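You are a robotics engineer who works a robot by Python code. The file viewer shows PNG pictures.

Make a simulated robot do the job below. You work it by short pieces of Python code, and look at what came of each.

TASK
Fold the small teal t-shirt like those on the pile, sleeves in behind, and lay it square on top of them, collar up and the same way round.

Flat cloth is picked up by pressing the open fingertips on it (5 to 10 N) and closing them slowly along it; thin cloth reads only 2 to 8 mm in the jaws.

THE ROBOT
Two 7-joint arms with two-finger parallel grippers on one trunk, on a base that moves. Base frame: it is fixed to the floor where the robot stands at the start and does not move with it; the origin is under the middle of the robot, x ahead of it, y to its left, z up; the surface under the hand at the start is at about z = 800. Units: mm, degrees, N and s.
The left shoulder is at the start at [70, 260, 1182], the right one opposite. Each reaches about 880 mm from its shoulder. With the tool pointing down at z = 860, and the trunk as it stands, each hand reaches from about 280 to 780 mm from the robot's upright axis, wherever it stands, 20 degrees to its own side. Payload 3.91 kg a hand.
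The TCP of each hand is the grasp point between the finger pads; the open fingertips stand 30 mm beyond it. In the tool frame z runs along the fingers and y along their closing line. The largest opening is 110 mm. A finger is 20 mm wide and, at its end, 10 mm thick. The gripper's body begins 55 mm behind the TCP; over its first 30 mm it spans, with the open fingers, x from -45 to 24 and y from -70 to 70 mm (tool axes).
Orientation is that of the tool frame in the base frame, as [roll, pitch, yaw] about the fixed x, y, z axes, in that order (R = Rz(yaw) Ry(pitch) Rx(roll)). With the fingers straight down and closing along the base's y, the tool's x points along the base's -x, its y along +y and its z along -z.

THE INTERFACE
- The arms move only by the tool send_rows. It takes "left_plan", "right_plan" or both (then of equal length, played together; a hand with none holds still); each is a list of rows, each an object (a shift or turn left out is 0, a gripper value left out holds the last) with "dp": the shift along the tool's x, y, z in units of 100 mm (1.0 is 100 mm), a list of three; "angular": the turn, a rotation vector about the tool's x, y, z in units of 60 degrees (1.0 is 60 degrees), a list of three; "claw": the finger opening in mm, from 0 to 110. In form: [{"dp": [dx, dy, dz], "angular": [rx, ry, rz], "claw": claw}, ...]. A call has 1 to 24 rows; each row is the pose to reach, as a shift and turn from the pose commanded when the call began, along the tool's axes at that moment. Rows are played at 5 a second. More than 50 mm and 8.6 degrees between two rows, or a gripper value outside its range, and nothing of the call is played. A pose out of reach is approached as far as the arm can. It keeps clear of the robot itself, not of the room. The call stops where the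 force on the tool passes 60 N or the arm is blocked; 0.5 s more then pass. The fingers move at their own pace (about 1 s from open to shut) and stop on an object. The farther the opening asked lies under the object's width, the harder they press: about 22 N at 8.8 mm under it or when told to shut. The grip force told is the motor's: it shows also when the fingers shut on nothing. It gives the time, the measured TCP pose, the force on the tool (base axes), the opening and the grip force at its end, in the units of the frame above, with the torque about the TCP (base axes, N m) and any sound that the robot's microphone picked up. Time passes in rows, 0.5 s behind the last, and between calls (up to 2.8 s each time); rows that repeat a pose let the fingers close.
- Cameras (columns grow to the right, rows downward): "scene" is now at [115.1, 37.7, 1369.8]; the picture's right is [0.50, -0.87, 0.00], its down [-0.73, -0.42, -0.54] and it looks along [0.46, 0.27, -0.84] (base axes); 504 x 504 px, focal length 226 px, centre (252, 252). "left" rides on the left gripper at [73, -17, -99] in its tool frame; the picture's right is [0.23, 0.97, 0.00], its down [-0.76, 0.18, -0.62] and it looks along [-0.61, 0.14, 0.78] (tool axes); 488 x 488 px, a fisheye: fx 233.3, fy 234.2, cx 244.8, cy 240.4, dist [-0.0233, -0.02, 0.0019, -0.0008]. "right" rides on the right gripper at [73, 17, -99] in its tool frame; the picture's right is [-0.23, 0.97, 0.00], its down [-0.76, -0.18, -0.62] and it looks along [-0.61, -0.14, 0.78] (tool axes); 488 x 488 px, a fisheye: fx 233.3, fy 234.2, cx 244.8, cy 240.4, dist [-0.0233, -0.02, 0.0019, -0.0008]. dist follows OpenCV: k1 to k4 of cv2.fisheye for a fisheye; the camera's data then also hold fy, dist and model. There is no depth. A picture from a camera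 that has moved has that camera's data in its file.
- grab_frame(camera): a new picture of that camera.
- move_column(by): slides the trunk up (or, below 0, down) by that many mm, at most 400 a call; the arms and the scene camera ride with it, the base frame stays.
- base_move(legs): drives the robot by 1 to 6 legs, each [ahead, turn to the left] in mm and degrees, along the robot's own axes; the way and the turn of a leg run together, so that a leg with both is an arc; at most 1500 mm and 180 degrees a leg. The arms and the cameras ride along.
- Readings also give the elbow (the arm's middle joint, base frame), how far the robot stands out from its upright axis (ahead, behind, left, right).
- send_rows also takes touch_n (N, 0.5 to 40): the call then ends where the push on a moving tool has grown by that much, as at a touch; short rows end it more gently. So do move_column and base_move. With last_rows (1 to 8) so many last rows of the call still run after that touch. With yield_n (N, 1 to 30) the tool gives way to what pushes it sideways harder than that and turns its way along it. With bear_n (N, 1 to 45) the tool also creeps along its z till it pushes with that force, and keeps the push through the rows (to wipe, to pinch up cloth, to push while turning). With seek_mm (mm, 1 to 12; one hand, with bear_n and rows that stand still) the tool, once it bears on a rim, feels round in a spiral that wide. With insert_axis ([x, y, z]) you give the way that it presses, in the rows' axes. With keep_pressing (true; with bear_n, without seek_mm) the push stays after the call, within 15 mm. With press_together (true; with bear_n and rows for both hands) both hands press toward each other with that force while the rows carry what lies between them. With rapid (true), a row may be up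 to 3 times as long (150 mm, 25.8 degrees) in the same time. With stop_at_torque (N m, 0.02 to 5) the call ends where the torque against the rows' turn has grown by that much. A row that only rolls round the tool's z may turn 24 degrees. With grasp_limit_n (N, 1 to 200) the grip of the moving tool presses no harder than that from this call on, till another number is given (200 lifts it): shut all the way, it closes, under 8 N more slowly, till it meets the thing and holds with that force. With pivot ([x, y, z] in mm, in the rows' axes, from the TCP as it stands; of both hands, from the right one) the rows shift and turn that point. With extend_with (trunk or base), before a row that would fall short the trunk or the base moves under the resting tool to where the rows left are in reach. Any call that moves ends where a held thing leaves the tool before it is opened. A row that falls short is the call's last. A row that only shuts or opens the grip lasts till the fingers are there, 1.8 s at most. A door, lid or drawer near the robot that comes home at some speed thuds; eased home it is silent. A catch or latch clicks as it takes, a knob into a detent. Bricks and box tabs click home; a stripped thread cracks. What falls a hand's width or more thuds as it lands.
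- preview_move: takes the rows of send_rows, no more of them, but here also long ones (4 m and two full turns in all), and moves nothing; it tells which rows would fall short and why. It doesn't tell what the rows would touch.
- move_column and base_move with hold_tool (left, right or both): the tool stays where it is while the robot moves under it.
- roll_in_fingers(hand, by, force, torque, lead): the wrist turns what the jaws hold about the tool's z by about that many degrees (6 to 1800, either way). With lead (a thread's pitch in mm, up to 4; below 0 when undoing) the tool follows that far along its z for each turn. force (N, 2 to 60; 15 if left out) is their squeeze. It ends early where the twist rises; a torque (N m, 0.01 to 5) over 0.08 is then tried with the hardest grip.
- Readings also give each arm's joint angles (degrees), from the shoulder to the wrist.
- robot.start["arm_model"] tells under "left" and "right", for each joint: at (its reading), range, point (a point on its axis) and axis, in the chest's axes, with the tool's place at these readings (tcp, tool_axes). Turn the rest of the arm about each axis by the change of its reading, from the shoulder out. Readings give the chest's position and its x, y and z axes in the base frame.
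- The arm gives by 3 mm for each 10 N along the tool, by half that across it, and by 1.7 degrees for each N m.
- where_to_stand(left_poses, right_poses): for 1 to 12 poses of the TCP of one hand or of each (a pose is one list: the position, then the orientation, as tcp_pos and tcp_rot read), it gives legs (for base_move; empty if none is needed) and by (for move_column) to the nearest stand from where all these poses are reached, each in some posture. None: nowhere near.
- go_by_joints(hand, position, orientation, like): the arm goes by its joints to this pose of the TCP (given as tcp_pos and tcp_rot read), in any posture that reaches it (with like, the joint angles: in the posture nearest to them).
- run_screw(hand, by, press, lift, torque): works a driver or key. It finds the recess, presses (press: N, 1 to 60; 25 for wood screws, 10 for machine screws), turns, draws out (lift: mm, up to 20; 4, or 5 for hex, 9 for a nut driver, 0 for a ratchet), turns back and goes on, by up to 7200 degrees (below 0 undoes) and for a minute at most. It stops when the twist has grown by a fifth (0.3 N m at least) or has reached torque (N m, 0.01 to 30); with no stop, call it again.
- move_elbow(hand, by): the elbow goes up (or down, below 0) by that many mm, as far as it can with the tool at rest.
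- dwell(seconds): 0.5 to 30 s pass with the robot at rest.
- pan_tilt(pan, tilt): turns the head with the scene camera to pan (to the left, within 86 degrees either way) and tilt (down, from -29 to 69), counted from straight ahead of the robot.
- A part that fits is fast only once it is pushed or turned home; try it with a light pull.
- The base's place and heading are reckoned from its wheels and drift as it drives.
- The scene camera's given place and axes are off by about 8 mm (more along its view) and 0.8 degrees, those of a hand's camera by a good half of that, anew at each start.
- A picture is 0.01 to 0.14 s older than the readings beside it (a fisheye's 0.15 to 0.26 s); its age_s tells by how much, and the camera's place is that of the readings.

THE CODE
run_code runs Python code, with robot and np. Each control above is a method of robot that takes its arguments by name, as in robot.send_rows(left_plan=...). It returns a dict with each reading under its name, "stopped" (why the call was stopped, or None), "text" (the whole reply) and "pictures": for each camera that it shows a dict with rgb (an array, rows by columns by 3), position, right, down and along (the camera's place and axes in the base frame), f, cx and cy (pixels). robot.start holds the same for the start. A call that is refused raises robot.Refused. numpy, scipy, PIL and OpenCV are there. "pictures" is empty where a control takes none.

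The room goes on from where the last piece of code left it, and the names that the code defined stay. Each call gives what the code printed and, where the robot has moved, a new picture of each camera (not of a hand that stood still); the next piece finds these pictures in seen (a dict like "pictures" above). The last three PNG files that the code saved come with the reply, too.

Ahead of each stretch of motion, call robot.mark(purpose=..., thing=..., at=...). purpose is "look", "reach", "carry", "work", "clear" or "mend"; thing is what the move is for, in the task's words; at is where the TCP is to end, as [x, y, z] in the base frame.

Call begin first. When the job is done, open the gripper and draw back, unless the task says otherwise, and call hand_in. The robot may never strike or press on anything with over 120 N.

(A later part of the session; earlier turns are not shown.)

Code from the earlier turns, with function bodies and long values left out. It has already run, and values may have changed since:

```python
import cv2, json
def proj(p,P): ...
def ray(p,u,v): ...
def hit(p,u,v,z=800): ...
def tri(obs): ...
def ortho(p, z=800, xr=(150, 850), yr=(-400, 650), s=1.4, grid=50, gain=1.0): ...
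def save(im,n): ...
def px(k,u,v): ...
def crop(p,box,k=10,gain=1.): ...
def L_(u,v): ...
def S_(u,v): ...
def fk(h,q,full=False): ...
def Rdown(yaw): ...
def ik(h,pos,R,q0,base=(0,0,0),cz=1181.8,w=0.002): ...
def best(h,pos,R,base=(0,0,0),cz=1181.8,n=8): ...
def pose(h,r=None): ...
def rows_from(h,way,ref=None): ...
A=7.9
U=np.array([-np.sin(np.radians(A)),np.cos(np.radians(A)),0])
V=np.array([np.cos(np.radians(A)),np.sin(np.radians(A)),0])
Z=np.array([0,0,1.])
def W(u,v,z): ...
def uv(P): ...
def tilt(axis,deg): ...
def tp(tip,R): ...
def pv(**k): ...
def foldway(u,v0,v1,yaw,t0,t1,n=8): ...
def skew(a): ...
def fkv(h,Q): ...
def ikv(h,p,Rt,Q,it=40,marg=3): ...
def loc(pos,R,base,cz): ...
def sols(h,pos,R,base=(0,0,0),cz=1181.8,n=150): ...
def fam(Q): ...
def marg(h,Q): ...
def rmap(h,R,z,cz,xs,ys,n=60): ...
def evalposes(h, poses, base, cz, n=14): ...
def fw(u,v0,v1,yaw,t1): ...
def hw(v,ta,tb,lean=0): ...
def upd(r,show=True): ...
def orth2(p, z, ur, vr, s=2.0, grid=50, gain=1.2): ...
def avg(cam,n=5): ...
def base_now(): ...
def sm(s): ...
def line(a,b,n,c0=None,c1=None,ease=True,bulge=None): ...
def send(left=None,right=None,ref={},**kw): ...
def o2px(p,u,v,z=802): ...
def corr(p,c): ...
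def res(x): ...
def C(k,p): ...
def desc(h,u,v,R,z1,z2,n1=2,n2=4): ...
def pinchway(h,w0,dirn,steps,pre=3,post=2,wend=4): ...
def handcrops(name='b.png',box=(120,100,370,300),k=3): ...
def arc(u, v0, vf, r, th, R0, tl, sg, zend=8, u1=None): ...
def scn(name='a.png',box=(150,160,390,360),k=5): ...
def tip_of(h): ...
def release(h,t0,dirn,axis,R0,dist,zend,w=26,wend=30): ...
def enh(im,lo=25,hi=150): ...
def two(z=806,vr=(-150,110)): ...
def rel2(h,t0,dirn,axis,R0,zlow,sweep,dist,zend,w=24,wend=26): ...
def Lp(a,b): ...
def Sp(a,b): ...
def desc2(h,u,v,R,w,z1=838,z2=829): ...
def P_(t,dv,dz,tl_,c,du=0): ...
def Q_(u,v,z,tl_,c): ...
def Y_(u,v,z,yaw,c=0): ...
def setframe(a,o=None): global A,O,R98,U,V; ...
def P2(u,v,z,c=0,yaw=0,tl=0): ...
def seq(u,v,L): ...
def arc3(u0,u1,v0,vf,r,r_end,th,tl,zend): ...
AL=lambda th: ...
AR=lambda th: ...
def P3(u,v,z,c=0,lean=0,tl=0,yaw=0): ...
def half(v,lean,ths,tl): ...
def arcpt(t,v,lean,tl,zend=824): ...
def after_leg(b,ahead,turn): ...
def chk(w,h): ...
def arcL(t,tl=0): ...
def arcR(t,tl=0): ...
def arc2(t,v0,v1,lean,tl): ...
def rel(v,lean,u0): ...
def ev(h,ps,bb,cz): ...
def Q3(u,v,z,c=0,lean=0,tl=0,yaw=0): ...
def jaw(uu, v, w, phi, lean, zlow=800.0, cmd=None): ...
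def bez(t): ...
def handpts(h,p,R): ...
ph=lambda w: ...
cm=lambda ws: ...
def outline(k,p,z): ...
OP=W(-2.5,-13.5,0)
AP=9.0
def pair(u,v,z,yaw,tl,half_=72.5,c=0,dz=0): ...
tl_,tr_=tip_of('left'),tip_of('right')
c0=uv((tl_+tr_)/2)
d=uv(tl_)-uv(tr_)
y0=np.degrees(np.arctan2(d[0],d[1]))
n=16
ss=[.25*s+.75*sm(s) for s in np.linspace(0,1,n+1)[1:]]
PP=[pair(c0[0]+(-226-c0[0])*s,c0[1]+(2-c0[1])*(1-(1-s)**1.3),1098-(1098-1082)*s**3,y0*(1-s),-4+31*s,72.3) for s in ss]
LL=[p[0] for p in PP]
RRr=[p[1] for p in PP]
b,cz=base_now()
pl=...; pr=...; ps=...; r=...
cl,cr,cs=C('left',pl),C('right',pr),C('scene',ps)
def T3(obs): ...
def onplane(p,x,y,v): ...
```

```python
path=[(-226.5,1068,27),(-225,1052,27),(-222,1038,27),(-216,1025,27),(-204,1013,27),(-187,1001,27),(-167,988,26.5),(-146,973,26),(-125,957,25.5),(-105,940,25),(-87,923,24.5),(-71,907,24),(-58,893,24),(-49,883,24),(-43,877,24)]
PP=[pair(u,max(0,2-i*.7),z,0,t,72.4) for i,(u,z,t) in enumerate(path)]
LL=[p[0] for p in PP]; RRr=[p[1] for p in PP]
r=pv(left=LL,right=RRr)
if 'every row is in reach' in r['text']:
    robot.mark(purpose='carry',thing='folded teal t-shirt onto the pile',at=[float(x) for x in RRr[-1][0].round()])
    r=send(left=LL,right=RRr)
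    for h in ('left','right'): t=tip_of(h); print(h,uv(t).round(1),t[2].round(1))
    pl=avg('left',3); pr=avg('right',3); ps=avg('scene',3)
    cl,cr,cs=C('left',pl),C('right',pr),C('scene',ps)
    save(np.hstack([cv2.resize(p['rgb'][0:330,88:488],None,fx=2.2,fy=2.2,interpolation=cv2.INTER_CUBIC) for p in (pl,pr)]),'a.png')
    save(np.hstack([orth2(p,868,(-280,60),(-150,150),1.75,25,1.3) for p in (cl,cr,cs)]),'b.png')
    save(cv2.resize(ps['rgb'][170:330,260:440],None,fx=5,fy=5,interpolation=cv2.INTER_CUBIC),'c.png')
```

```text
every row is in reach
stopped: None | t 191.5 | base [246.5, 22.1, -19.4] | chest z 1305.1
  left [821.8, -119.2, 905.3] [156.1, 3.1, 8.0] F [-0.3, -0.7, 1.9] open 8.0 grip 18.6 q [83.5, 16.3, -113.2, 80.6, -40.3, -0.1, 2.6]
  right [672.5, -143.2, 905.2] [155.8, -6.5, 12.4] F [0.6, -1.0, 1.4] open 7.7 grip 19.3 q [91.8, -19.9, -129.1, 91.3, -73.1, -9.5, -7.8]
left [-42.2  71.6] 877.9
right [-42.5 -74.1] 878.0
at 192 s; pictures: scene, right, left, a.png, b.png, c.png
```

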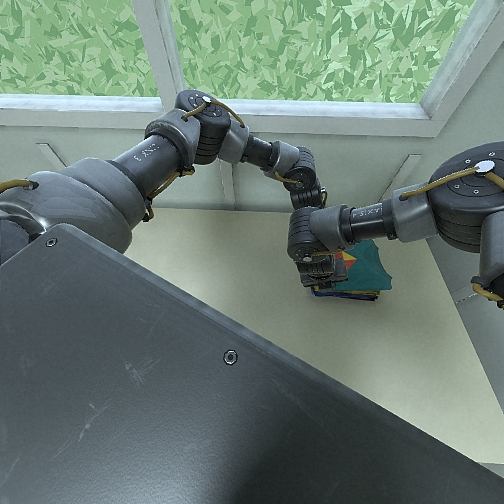

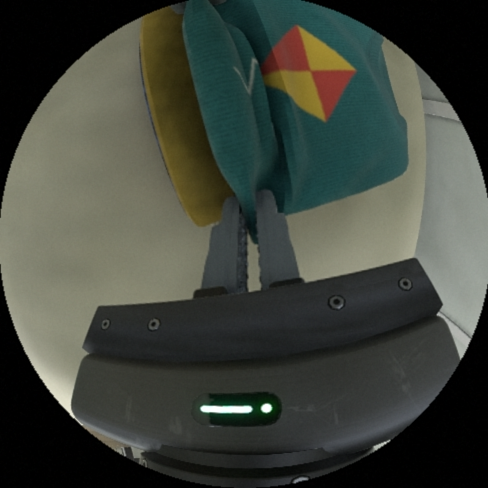

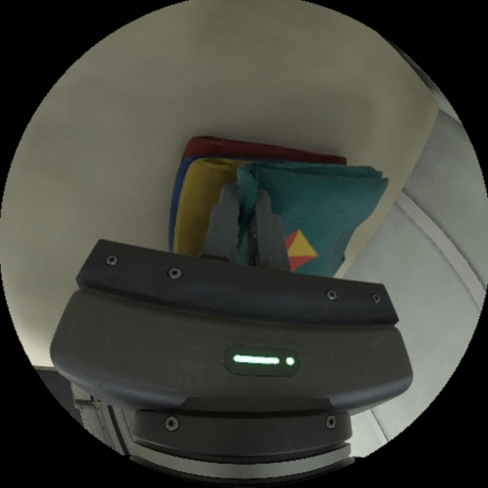

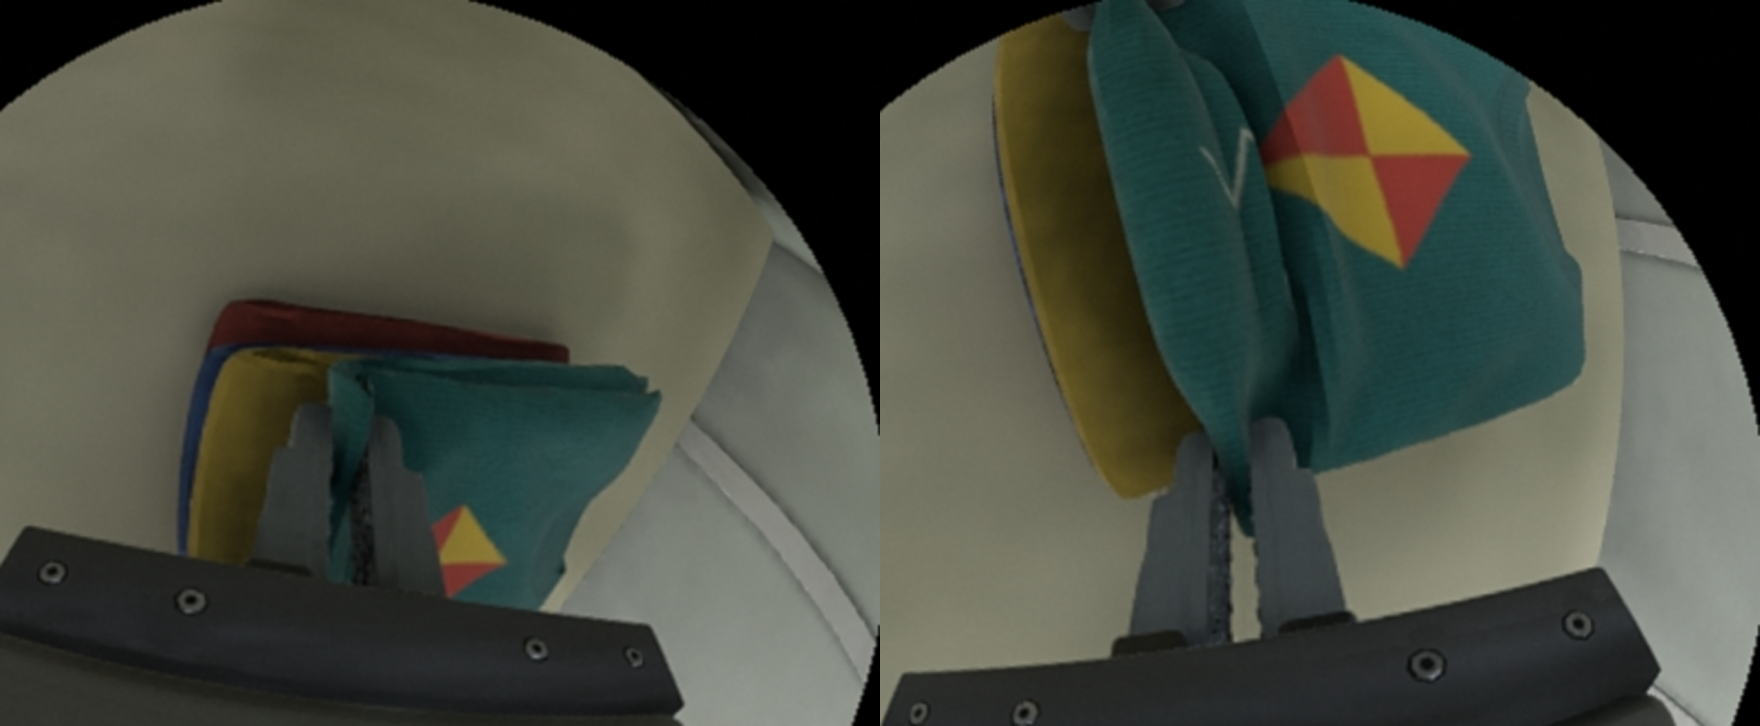

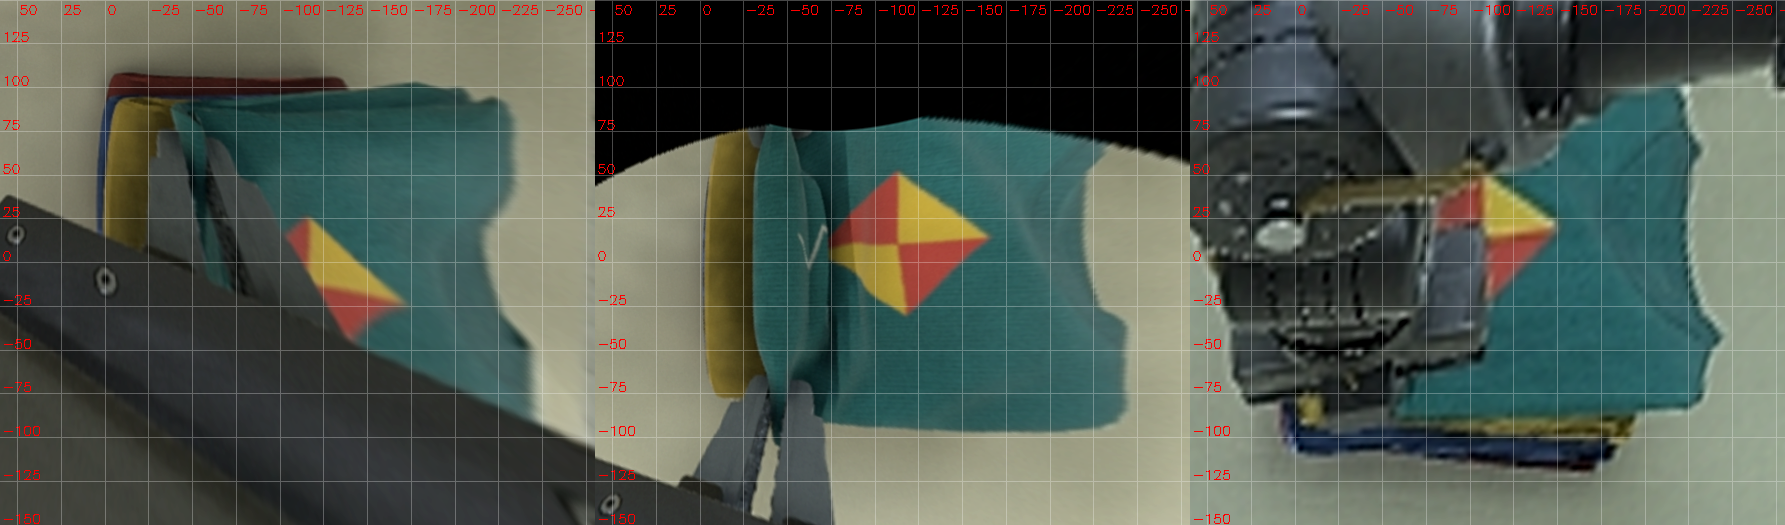

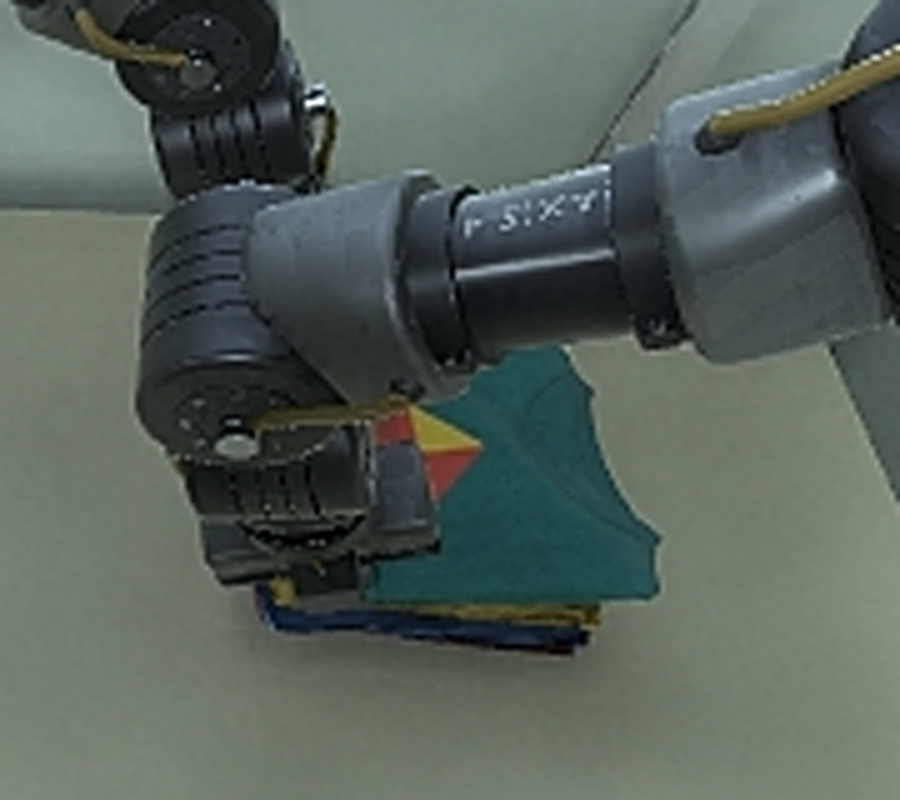

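```python
pl=avg('left',6); pr=avg('right',6); ps=avg('scene',6)
cl,cr,cs=C('left',pl),C('right',pr),C('scene',ps)
def zoom(p,x0,y0,x1,y1,s,g=1.6,step=10):
    im=cv2.resize(np.clip(p['rgb'][y0:y1,x0:x1]*g,0,255).astype(np.uint8),None,fx=s,fy=s,interpolation=cv2.INTER_CUBIC)
    for x in range((x0//step+1)*step,x1,step):
        X=int((x-x0+.5)*s); cv2.line(im,(X,0),(X,6),(255,0,0),1)
        if x%(2*step)==0: cv2.putText(im,str(x),(X-12,18),0,.4,(255,0,0),1)
    for y in range((y0//step+1)*step,y1,step):
        Y=int((y-y0+.5)*s); cv2.line(im,(0,Y),(6,Y),(255,0,0),1)
        if y%(2*step)==0: cv2.putText(im,str(y),(8,Y+4),0,.4,(255,0,0),1)
    return im
save(zoom(pl,160,120,400,300,5),'a.png'); save(zoom(pr,130,0,420,250,4),'b.png'); save(zoom(ps,300,220,410,310,10,1.3,5),'c.png')
```

```text
at 192 s; pictures: a.png, b.png, c.png
```

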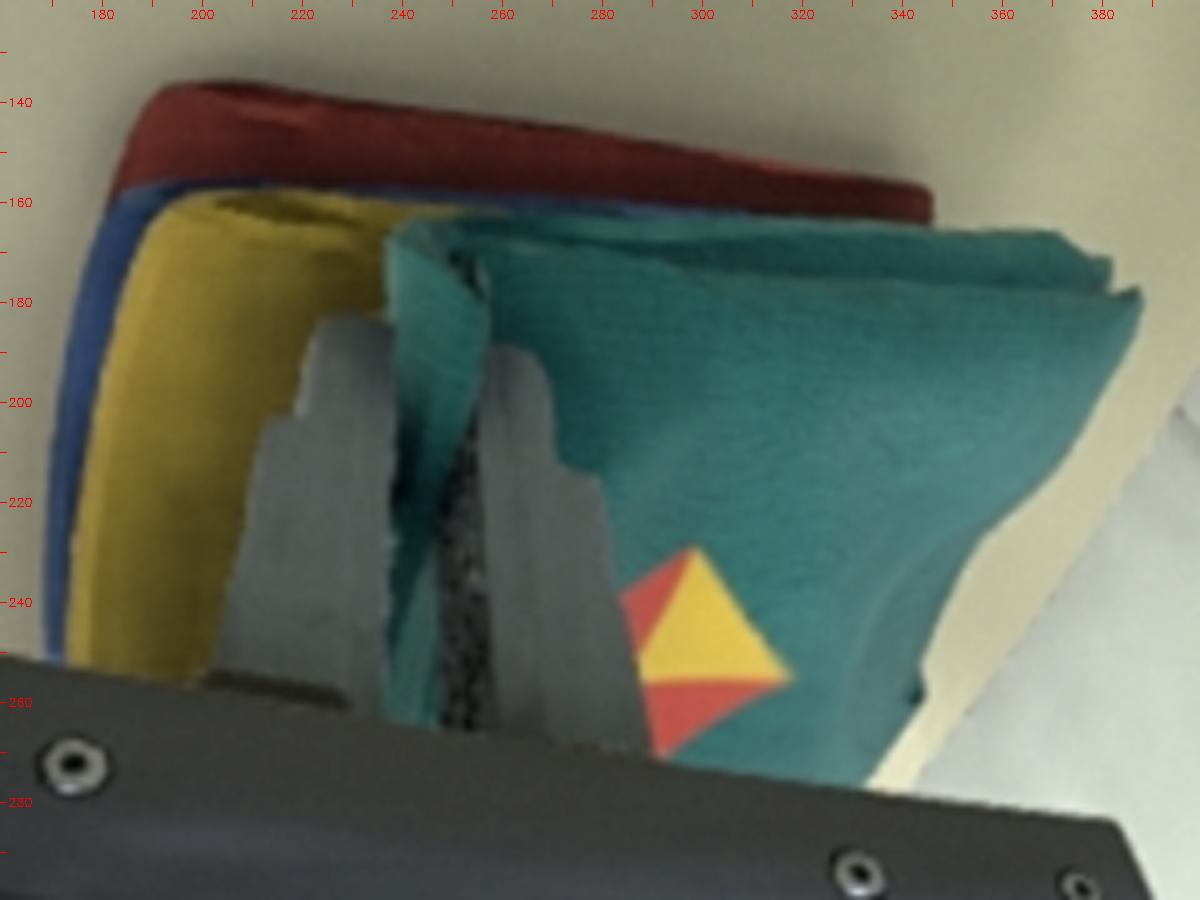

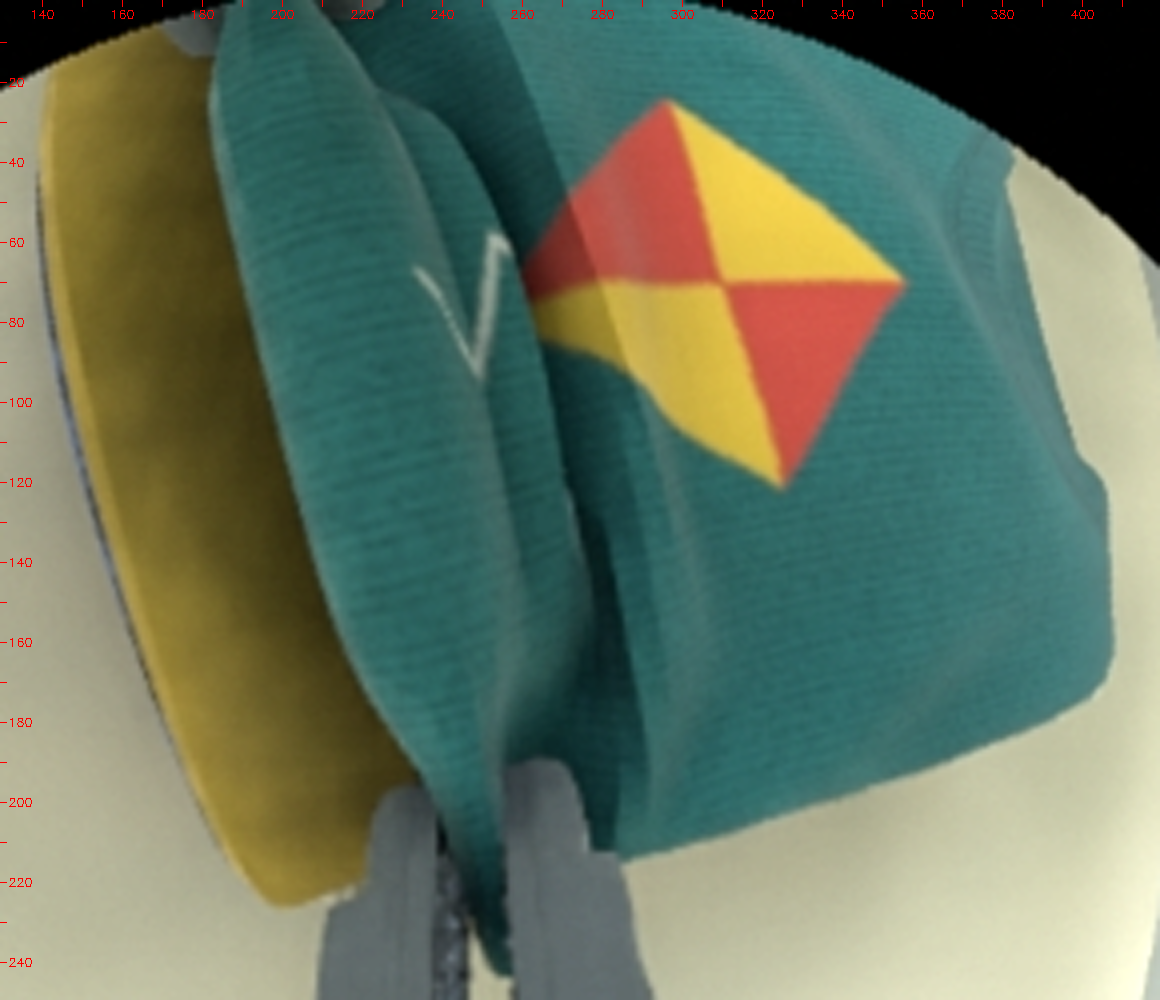

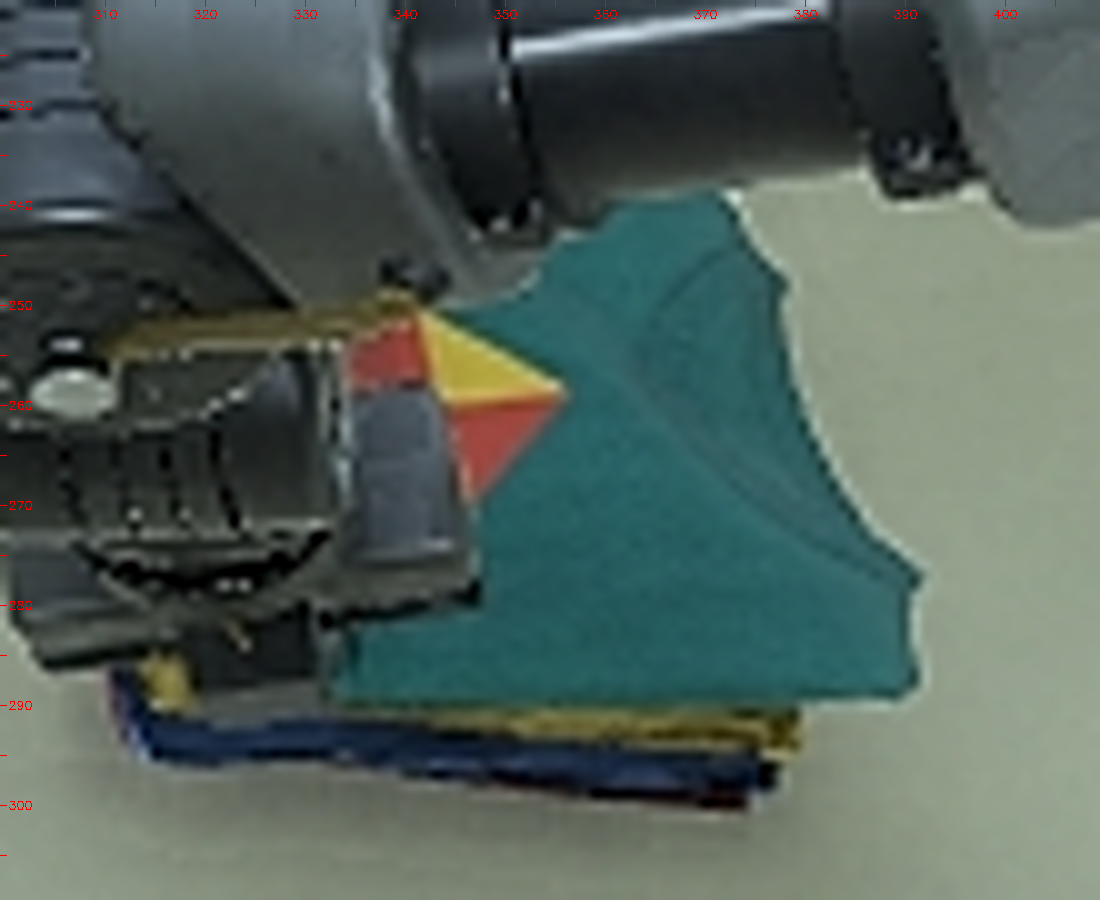

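```python
print('print tip',T3([(cl,318.5,255),(cr,356,70),(cs,356.3,258.8)]))
print('print far',T3([(cl,298.5,228.5),(cr,296,24),(cs,341,250)]))
print('print near',T3([(cl,291.5,271.5),(cr,325,122),(cs,346,270.5)]))
print('near shoulder',T3([(cr,407,166),(cs,391.3,288)]))
print('near neck',T3([(cl,345,258),(cs,391.6,277.3)]))
print('far shoulder',T3([(cl,388,178),(cs,372,238.5)]))
for z in (860,870,880):
    print(z,'near sh',uv(hit(cs,391.3,288,z)).round(),'near neck',uv(hit(cs,391.6,277.3,z)).round(),'far neck',uv(hit(cs,378.2,248.3,z)).round(),'neck mid',uv(hit(cs,380.6,262,z)).round(),'far sh L',uv(hit(cl,388,178,z)).round(),'near edge',uv(hit(cs,345,289.8,z)).round(),uv(hit(cr,290,213,z)).round())
print('yellow near shoulder',uv(hit(cs,379.5,292,845)).round())
```

```text
print tip (array([-138.7,    7.8]), 889.5, array([0.7, 1.5, 1.1]))
print far (array([-99.2,  42.6]), 883.9, array([0.9, 1.4, 1.3]))
print near (array([-112.3,  -26.3]), 877.8, array([10.5,  4.2,  7.3]))
near shoulder (array([-226. ,  -82.8]), 876.6, array([0.2, 0.2]))
near neck (array([-242.3,  -44.2]), 868.4, array([0.7, 0.7]))
far shoulder (array([-216.5,   96.2]), 873.5, array([1.1, 1.1]))
860 near sh [-237.  -75.] near neck [-249.  -39.] far neck [-236.   67.] neck mid [-230.   15.] far sh L [-242.   90.] near edge [-97. -85.] [-80. -96.]
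870 near sh [-230.  -80.] near neck [-242.  -44.] far neck [-230.   61.] neck mid [-223.    9.] far sh L [-221.   94.] near edge [-92. -89.] [-74. -90.]
880 near sh [-224.  -84.] near neck [-235.  -49.] far neck [-223.   54.] neck mid [-217.    3.] far sh L [-201.   99.] near edge [-88. -93.] [-69. -85.]
yellow near shoulder [-207.  -83.]
at 192 s; pictures: none, as the robot has not moved
```

```python
LL=[P3(-42+10*s,71.6-.6*s,878+1.5*np.sin(np.pi*s),0,3,24) for s in (.2,.5,.8,1)]
RRr=[P3(-42.5+17*s,-74.1+.6*s,878+1.5*np.sin(np.pi*s),0,-7,24-1*s) for s in (.2,.5,.8,1)]
r=pv(left=LL,right=RRr)
if 'every row is in reach' in r['text']:
    robot.mark(purpose='carry',thing='folded teal t-shirt onto the pile',at=[float(x) for x in RRr[-1][0].round()])
    r=send(left=LL,right=RRr)
    for h in ('left','right'): t=tip_of(h); print(h,uv(t).round(1),t[2].round(1))
    pl=avg('left',5); pr=avg('right',5); ps=avg('scene',5)
    cl,cr,cs=C('left',pl),C('right',pr),C('scene',ps)
    save(np.hstack([orth2(p,873,(-280,60),(-150,150),1.75,25,1.3) for p in (cl,cr,cs)]),'b.png')
    save(zoom(pl,160,120,400,300,5),'a.png'); save(zoom(ps,300,220,410,310,10,1.3,5),'c.png')
```

```text
every row is in reach
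stopped: None | t 192.7 | base [246.5, 22.1, -19.4] | chest z 1305.1
  left [819.6, -109.4, 905.2] [156.0, 2.6, 7.9] F [0.1, -1.0, 2.0] open 8.2 grip 18.6 q [83.6, 17.9, -113.3, 82.9, -40.1, -1.6, 2.5]
  right [670.6, -127.1, 905.2] [156.9, -6.2, 11.4] F [0.8, -1.8, 1.6] open 7.7 grip 19.3 q [91.4, -21.1, -128.0, 89.8, -73.4, -8.1, -7.4]
left [-32.2  71.2] 877.8
right [-25.8 -73.8] 877.8
at 193 s; pictures: scene, right, left, b.png, a.png, c.png
```

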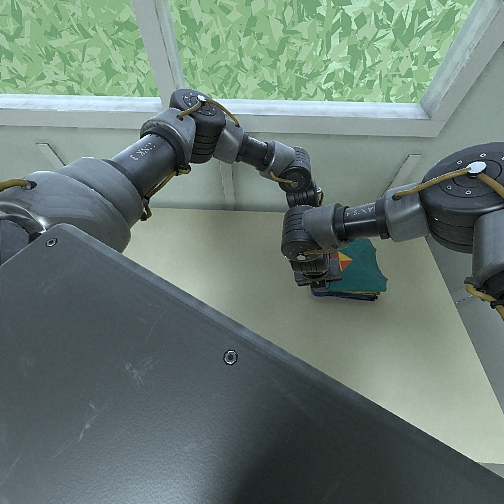

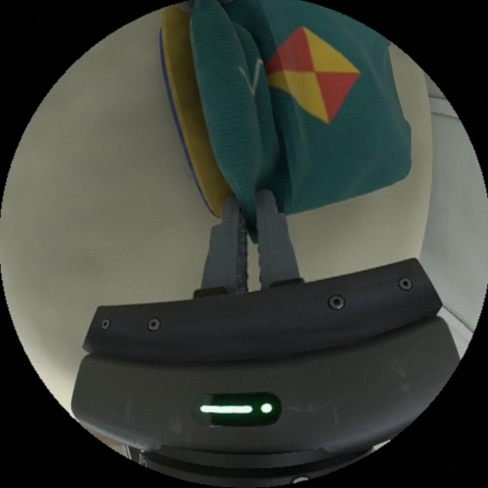

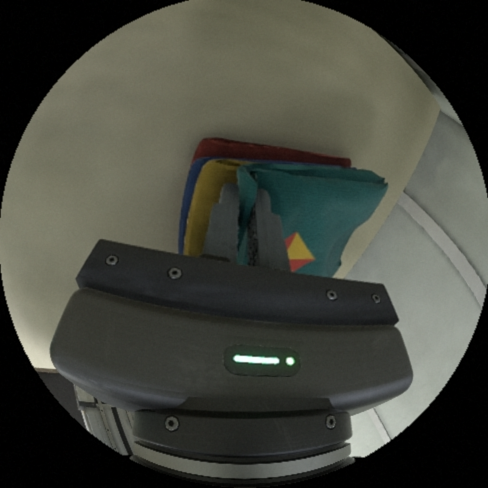

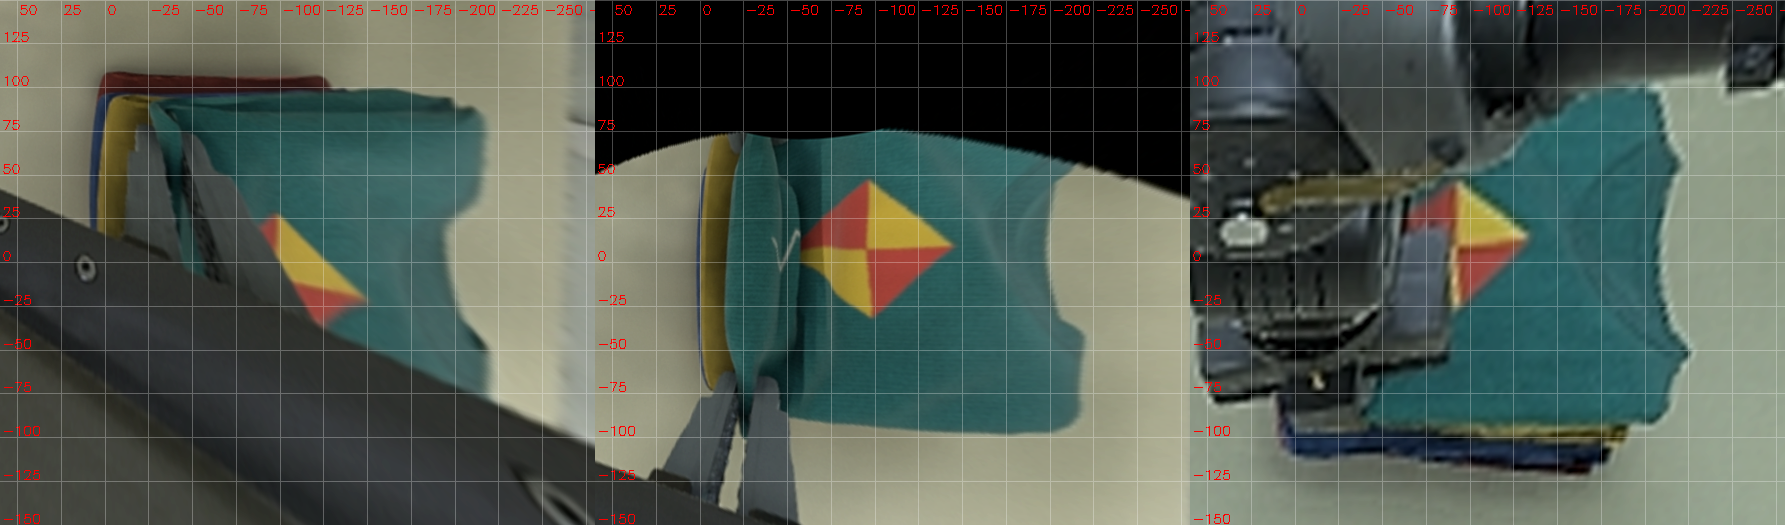

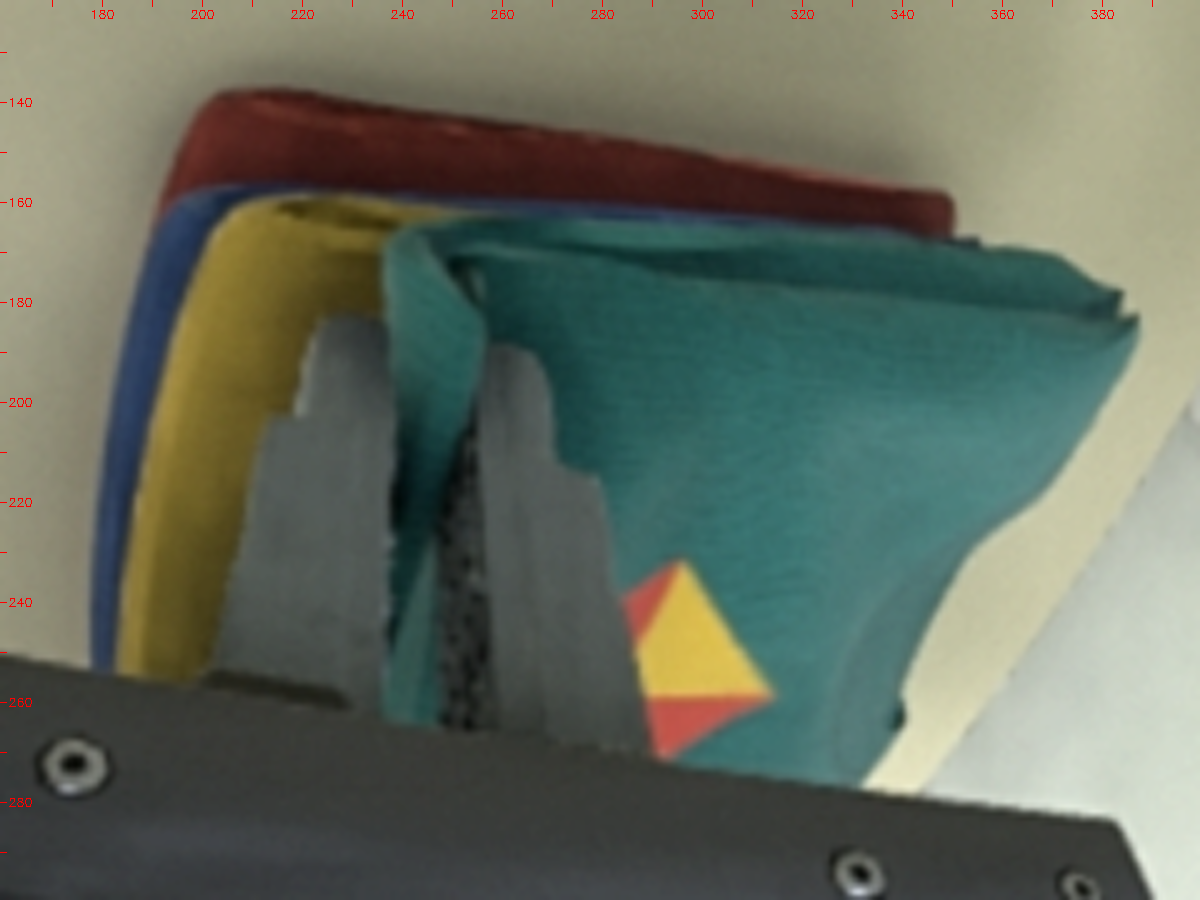

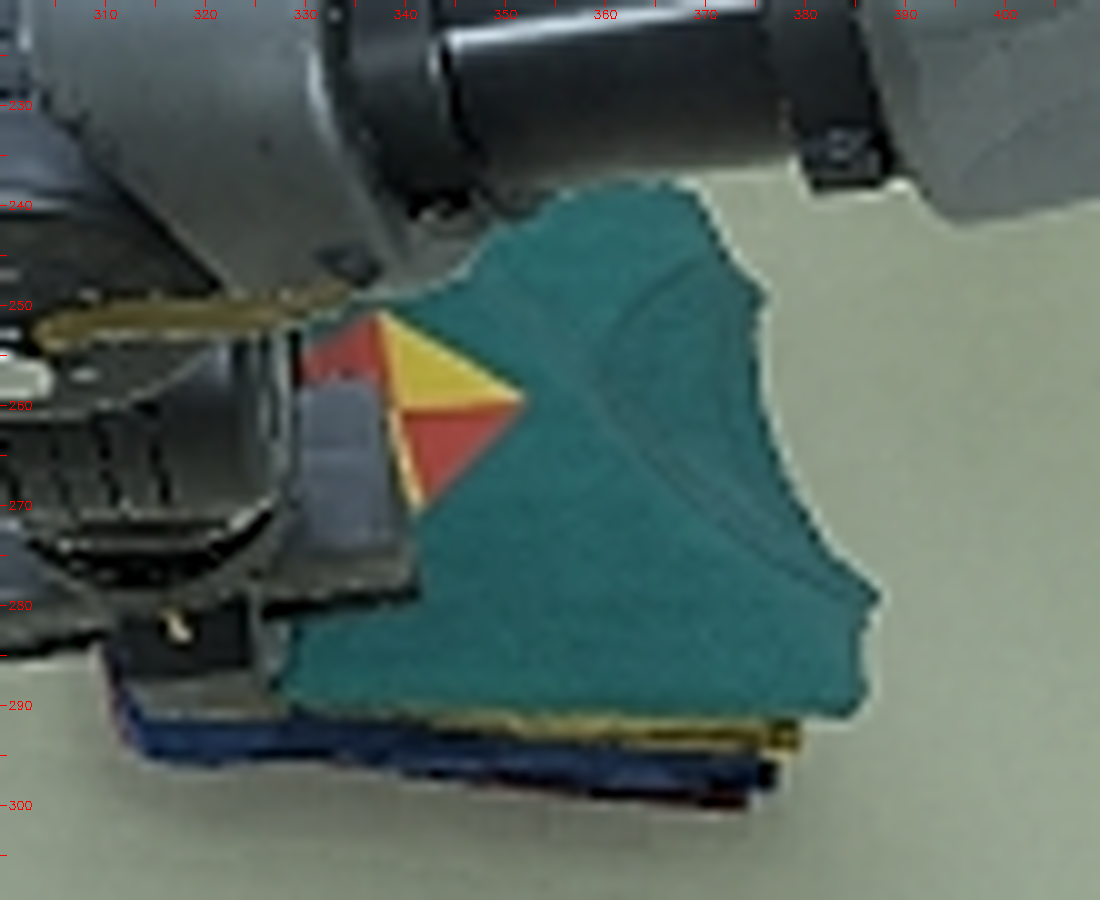

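```python
def upper(uc,zc,v,w,lean,tl):
    a=np.radians(tl); return P3(uc+w/2*np.cos(a),v,zc-w/2*np.sin(a),w,lean,tl)
def relz(u0,v,lean,t0):
    S=[(0,880,14,t0),(0,882,24,t0),(0,884,34,t0-1),(2,885.5,34,t0-2),(10,886,34,t0-4),(21,886,34,t0-7),(33,886,34,t0-10),(45,888,34,t0-13),(56,897,34,t0-16),(65,914,34,t0-19),(71,936,34,t0-21),(75,958,34,t0-22),(77,972,34,t0-23)]
    return [upper(u0+du,z,v,w,lean,t) for du,z,w,t in S]
LL=relz(-36,71.2,3,24); RRr=relz(-29.6,-73.8,-7,23)
r=pv(left=LL,right=RRr)
if 'every row is in reach' in r['text']:
    robot.mark(purpose='clear',thing='folded teal t-shirt on the pile',at=[float(x) for x in RRr[-1][0].round()])
    r=send(left=LL,right=RRr)
    for h in ('left','right'): t=tip_of(h); print(h,uv(t).round(1),t[2].round(1))
    pl=avg('left',5); pr=avg('right',5); ps=avg('scene',5)
    cl,cr,cs=C('left',pl),C('right',pr),C('scene',ps)
    save(np.hstack([orth2(p,873,(-280,60),(-150,150),1.75,25,1.3) for p in (cl,cr,cs)]),'b.png')
    save(np.hstack([zoom(pl,240,60,470,290,3.6),zoom(pr,220,20,450,250,3.6)]),'a.png'); save(zoom(ps,290,220,410,310,9,1.3,5),'c.png')
```

```text
every row is in reach
stopped: None | t 199.2 | base [246.5, 22.1, -19.4] | chest z 1309.2
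  left [807.6, -31.9, 1001.0] [179.1, 3.1, 8.9] F [-0.1, 0.1, -0.2] open 33.6 grip 0.1 q [98.7, 15.6, -115.2, 89.6, -65.6, 11.3, 12.5]
  right [658.4, -49.6, 1001.9] [-179.9, -7.2, 9.3] F [0.8, -0.4, 0.2] open 34.2 grip 0.1 q [97.7, -10.8, -108.3, 101.8, -68.2, -3.7, -6.7]
left [57.9 71.3] 971.0
right [ 64.3 -73.5] 972.1
at 199 s; pictures: scene, right, left, b.png, a.png, c.png
```

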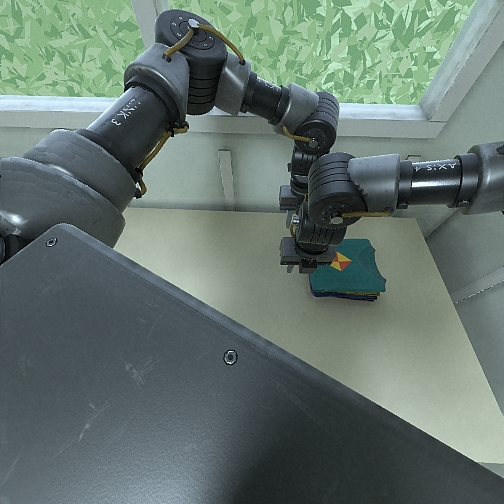

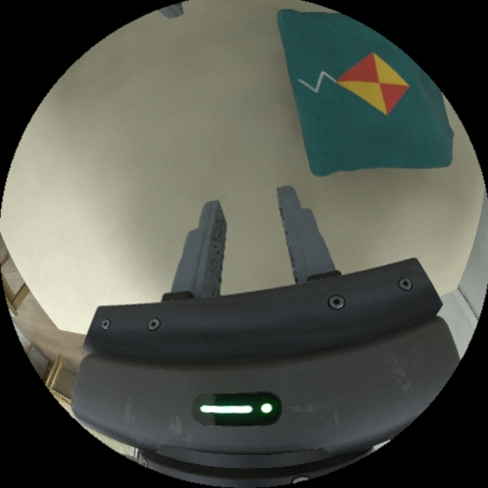

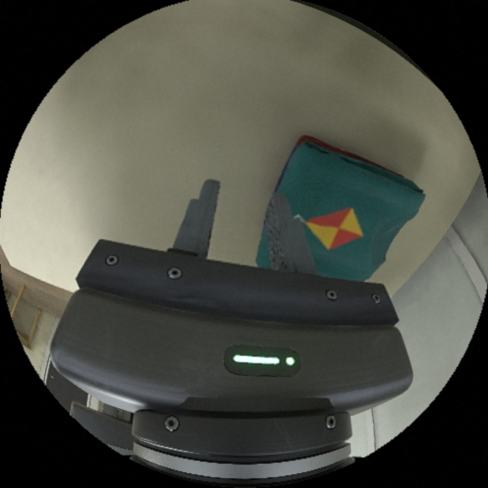

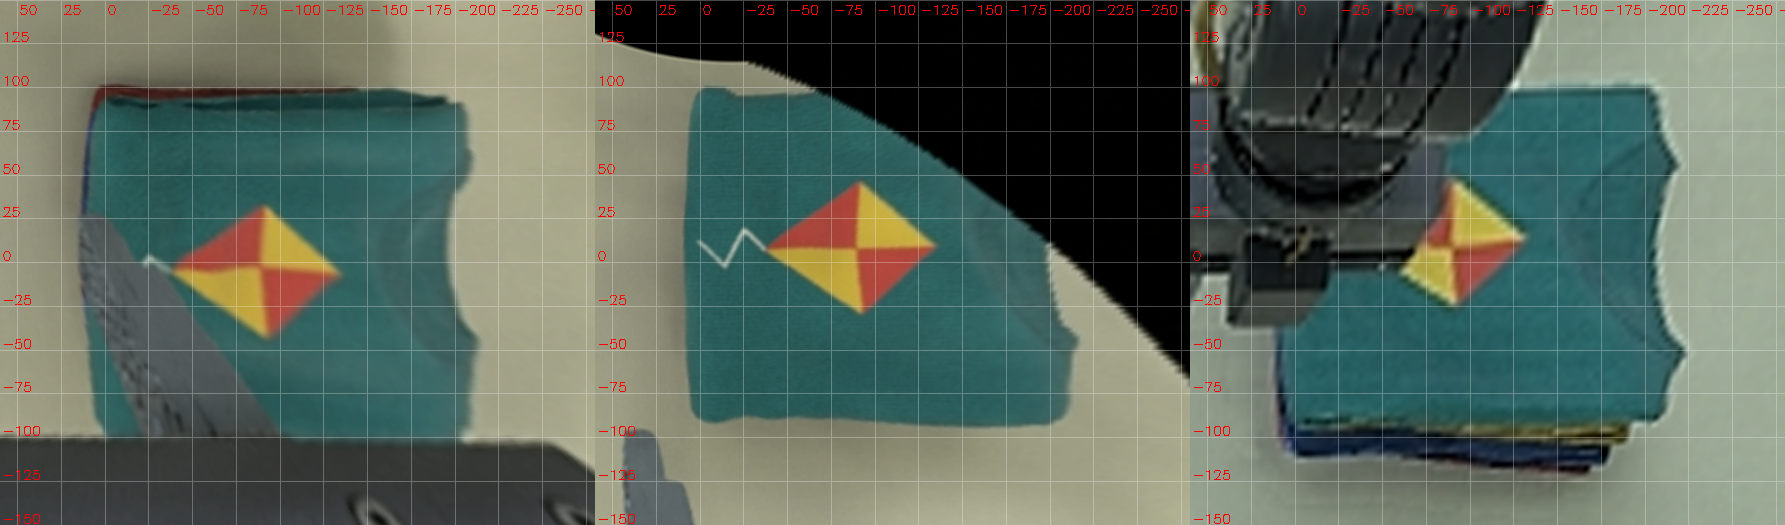

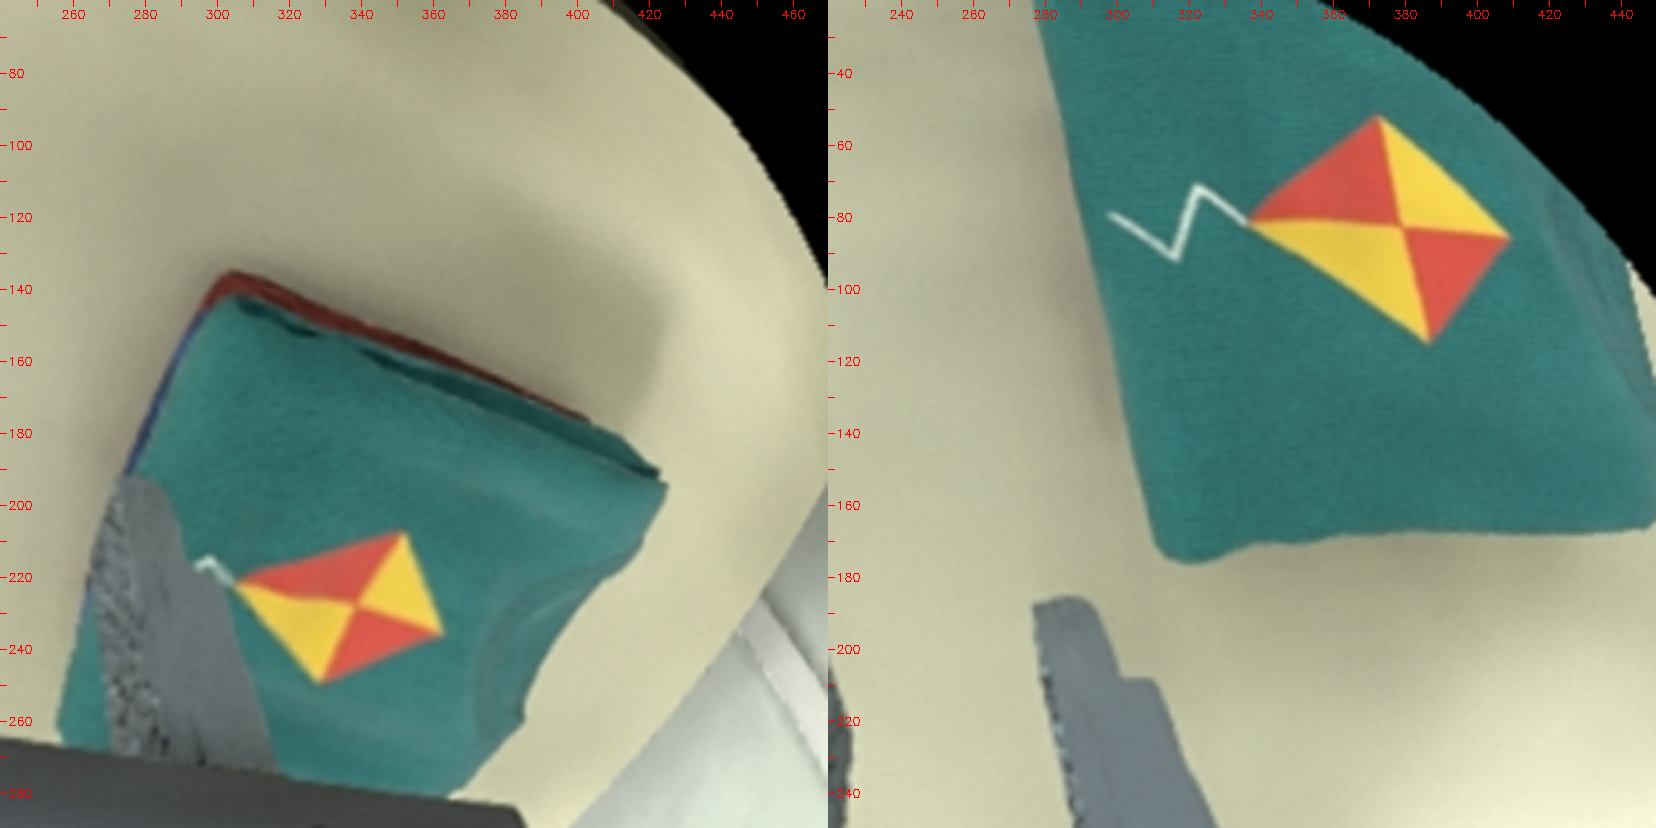

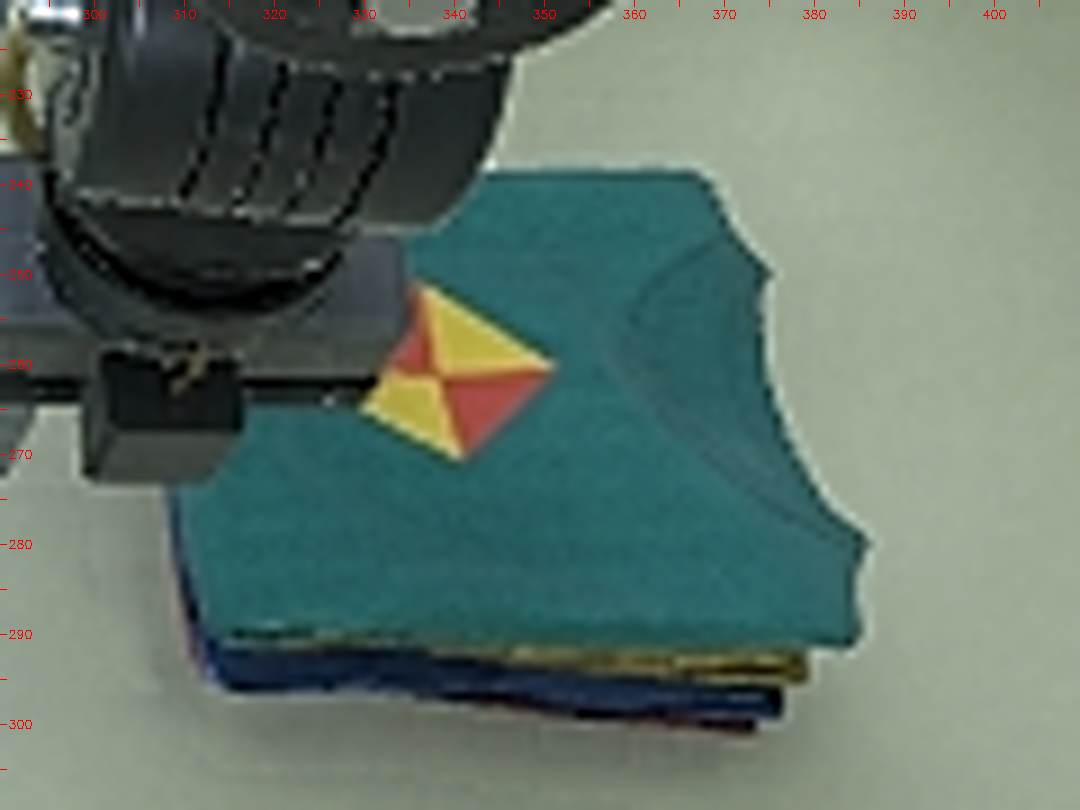

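```python
print('print tip',T3([(cl,363,235.5),(cr,409.3,85.7),(cs,351,260.3)]))
print('print centre',T3([(cl,339,227.5),(cr,379,82.5),(cs,338.3,261.3)]))
print('print tail',T3([(cl,304.5,221.5),(cr,336,81.5)]))
print('near neck',T3([(cl,385.5,259),(cs,386.2,279.8)]))
print('far shoulder',T3([(cl,425,194),(cs,368,239)]))
for z in (870,876): print(z,'near fold corner',uv(hit(cr,315,174,z)).round(),'near shoulder',uv(hit(cs,384.8,291,z)).round(),'far fold corner',uv(hit(cl,303,142,z)).round(),'far neck',uv(hit(cs,375.2,250,z)).round())
p2=avg('scene',5); print('change',np.abs(p2['rgb'][235:305,335:392].astype(float)-ps['rgb'][235:305,335:392]).mean())
save(cv2.resize(p2['rgb'],None,fx=2,fy=2,interpolation=cv2.INTER_CUBIC),'a.png')
```

```text
print tip (array([-122.6,    5.2]), 888.2, array([1.7, 2.2, 1.5]))
print centre (array([-84.8,   4.7]), 881.6, array([1.9, 2.4, 2. ]))
print tail (array([-31.1,   5.6]), 888.4, array([0.6, 0.6]))
near neck (array([-226.7,  -49.5]), 864.2, array([2.3, 2.3]))
far shoulder (array([-200.6,   93. ]), 878.0, array([2.3, 2.3]))
870 near fold corner [ -0. -89.] near shoulder [-211.  -88.] far fold corner [-0. 92.] far neck [-221.   57.]
876 near fold corner [  1. -87.] near shoulder [-207.  -90.] far fold corner [ 2. 94.] far neck [-217.   53.]
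change 0.8360902255639098
at 199 s; pictures: a.png
```

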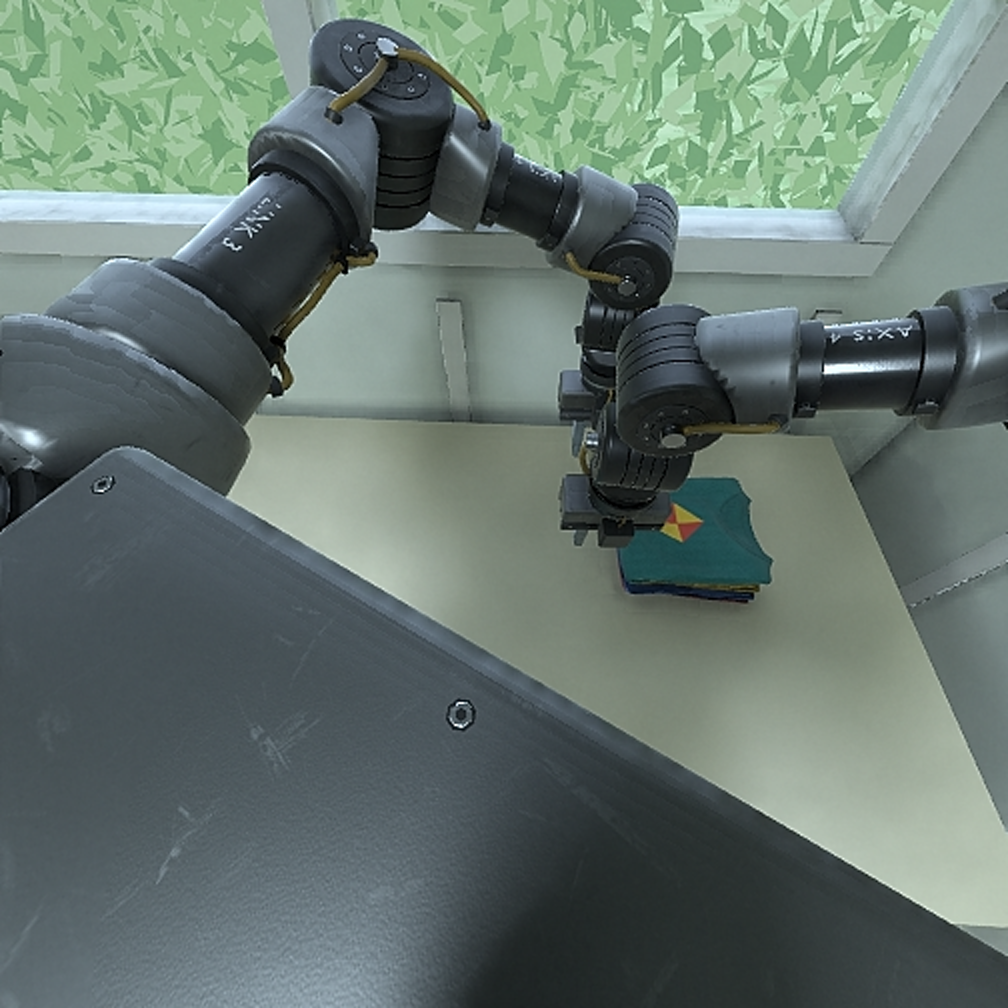

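Request:
hand_in()

```text
Handed in.
```

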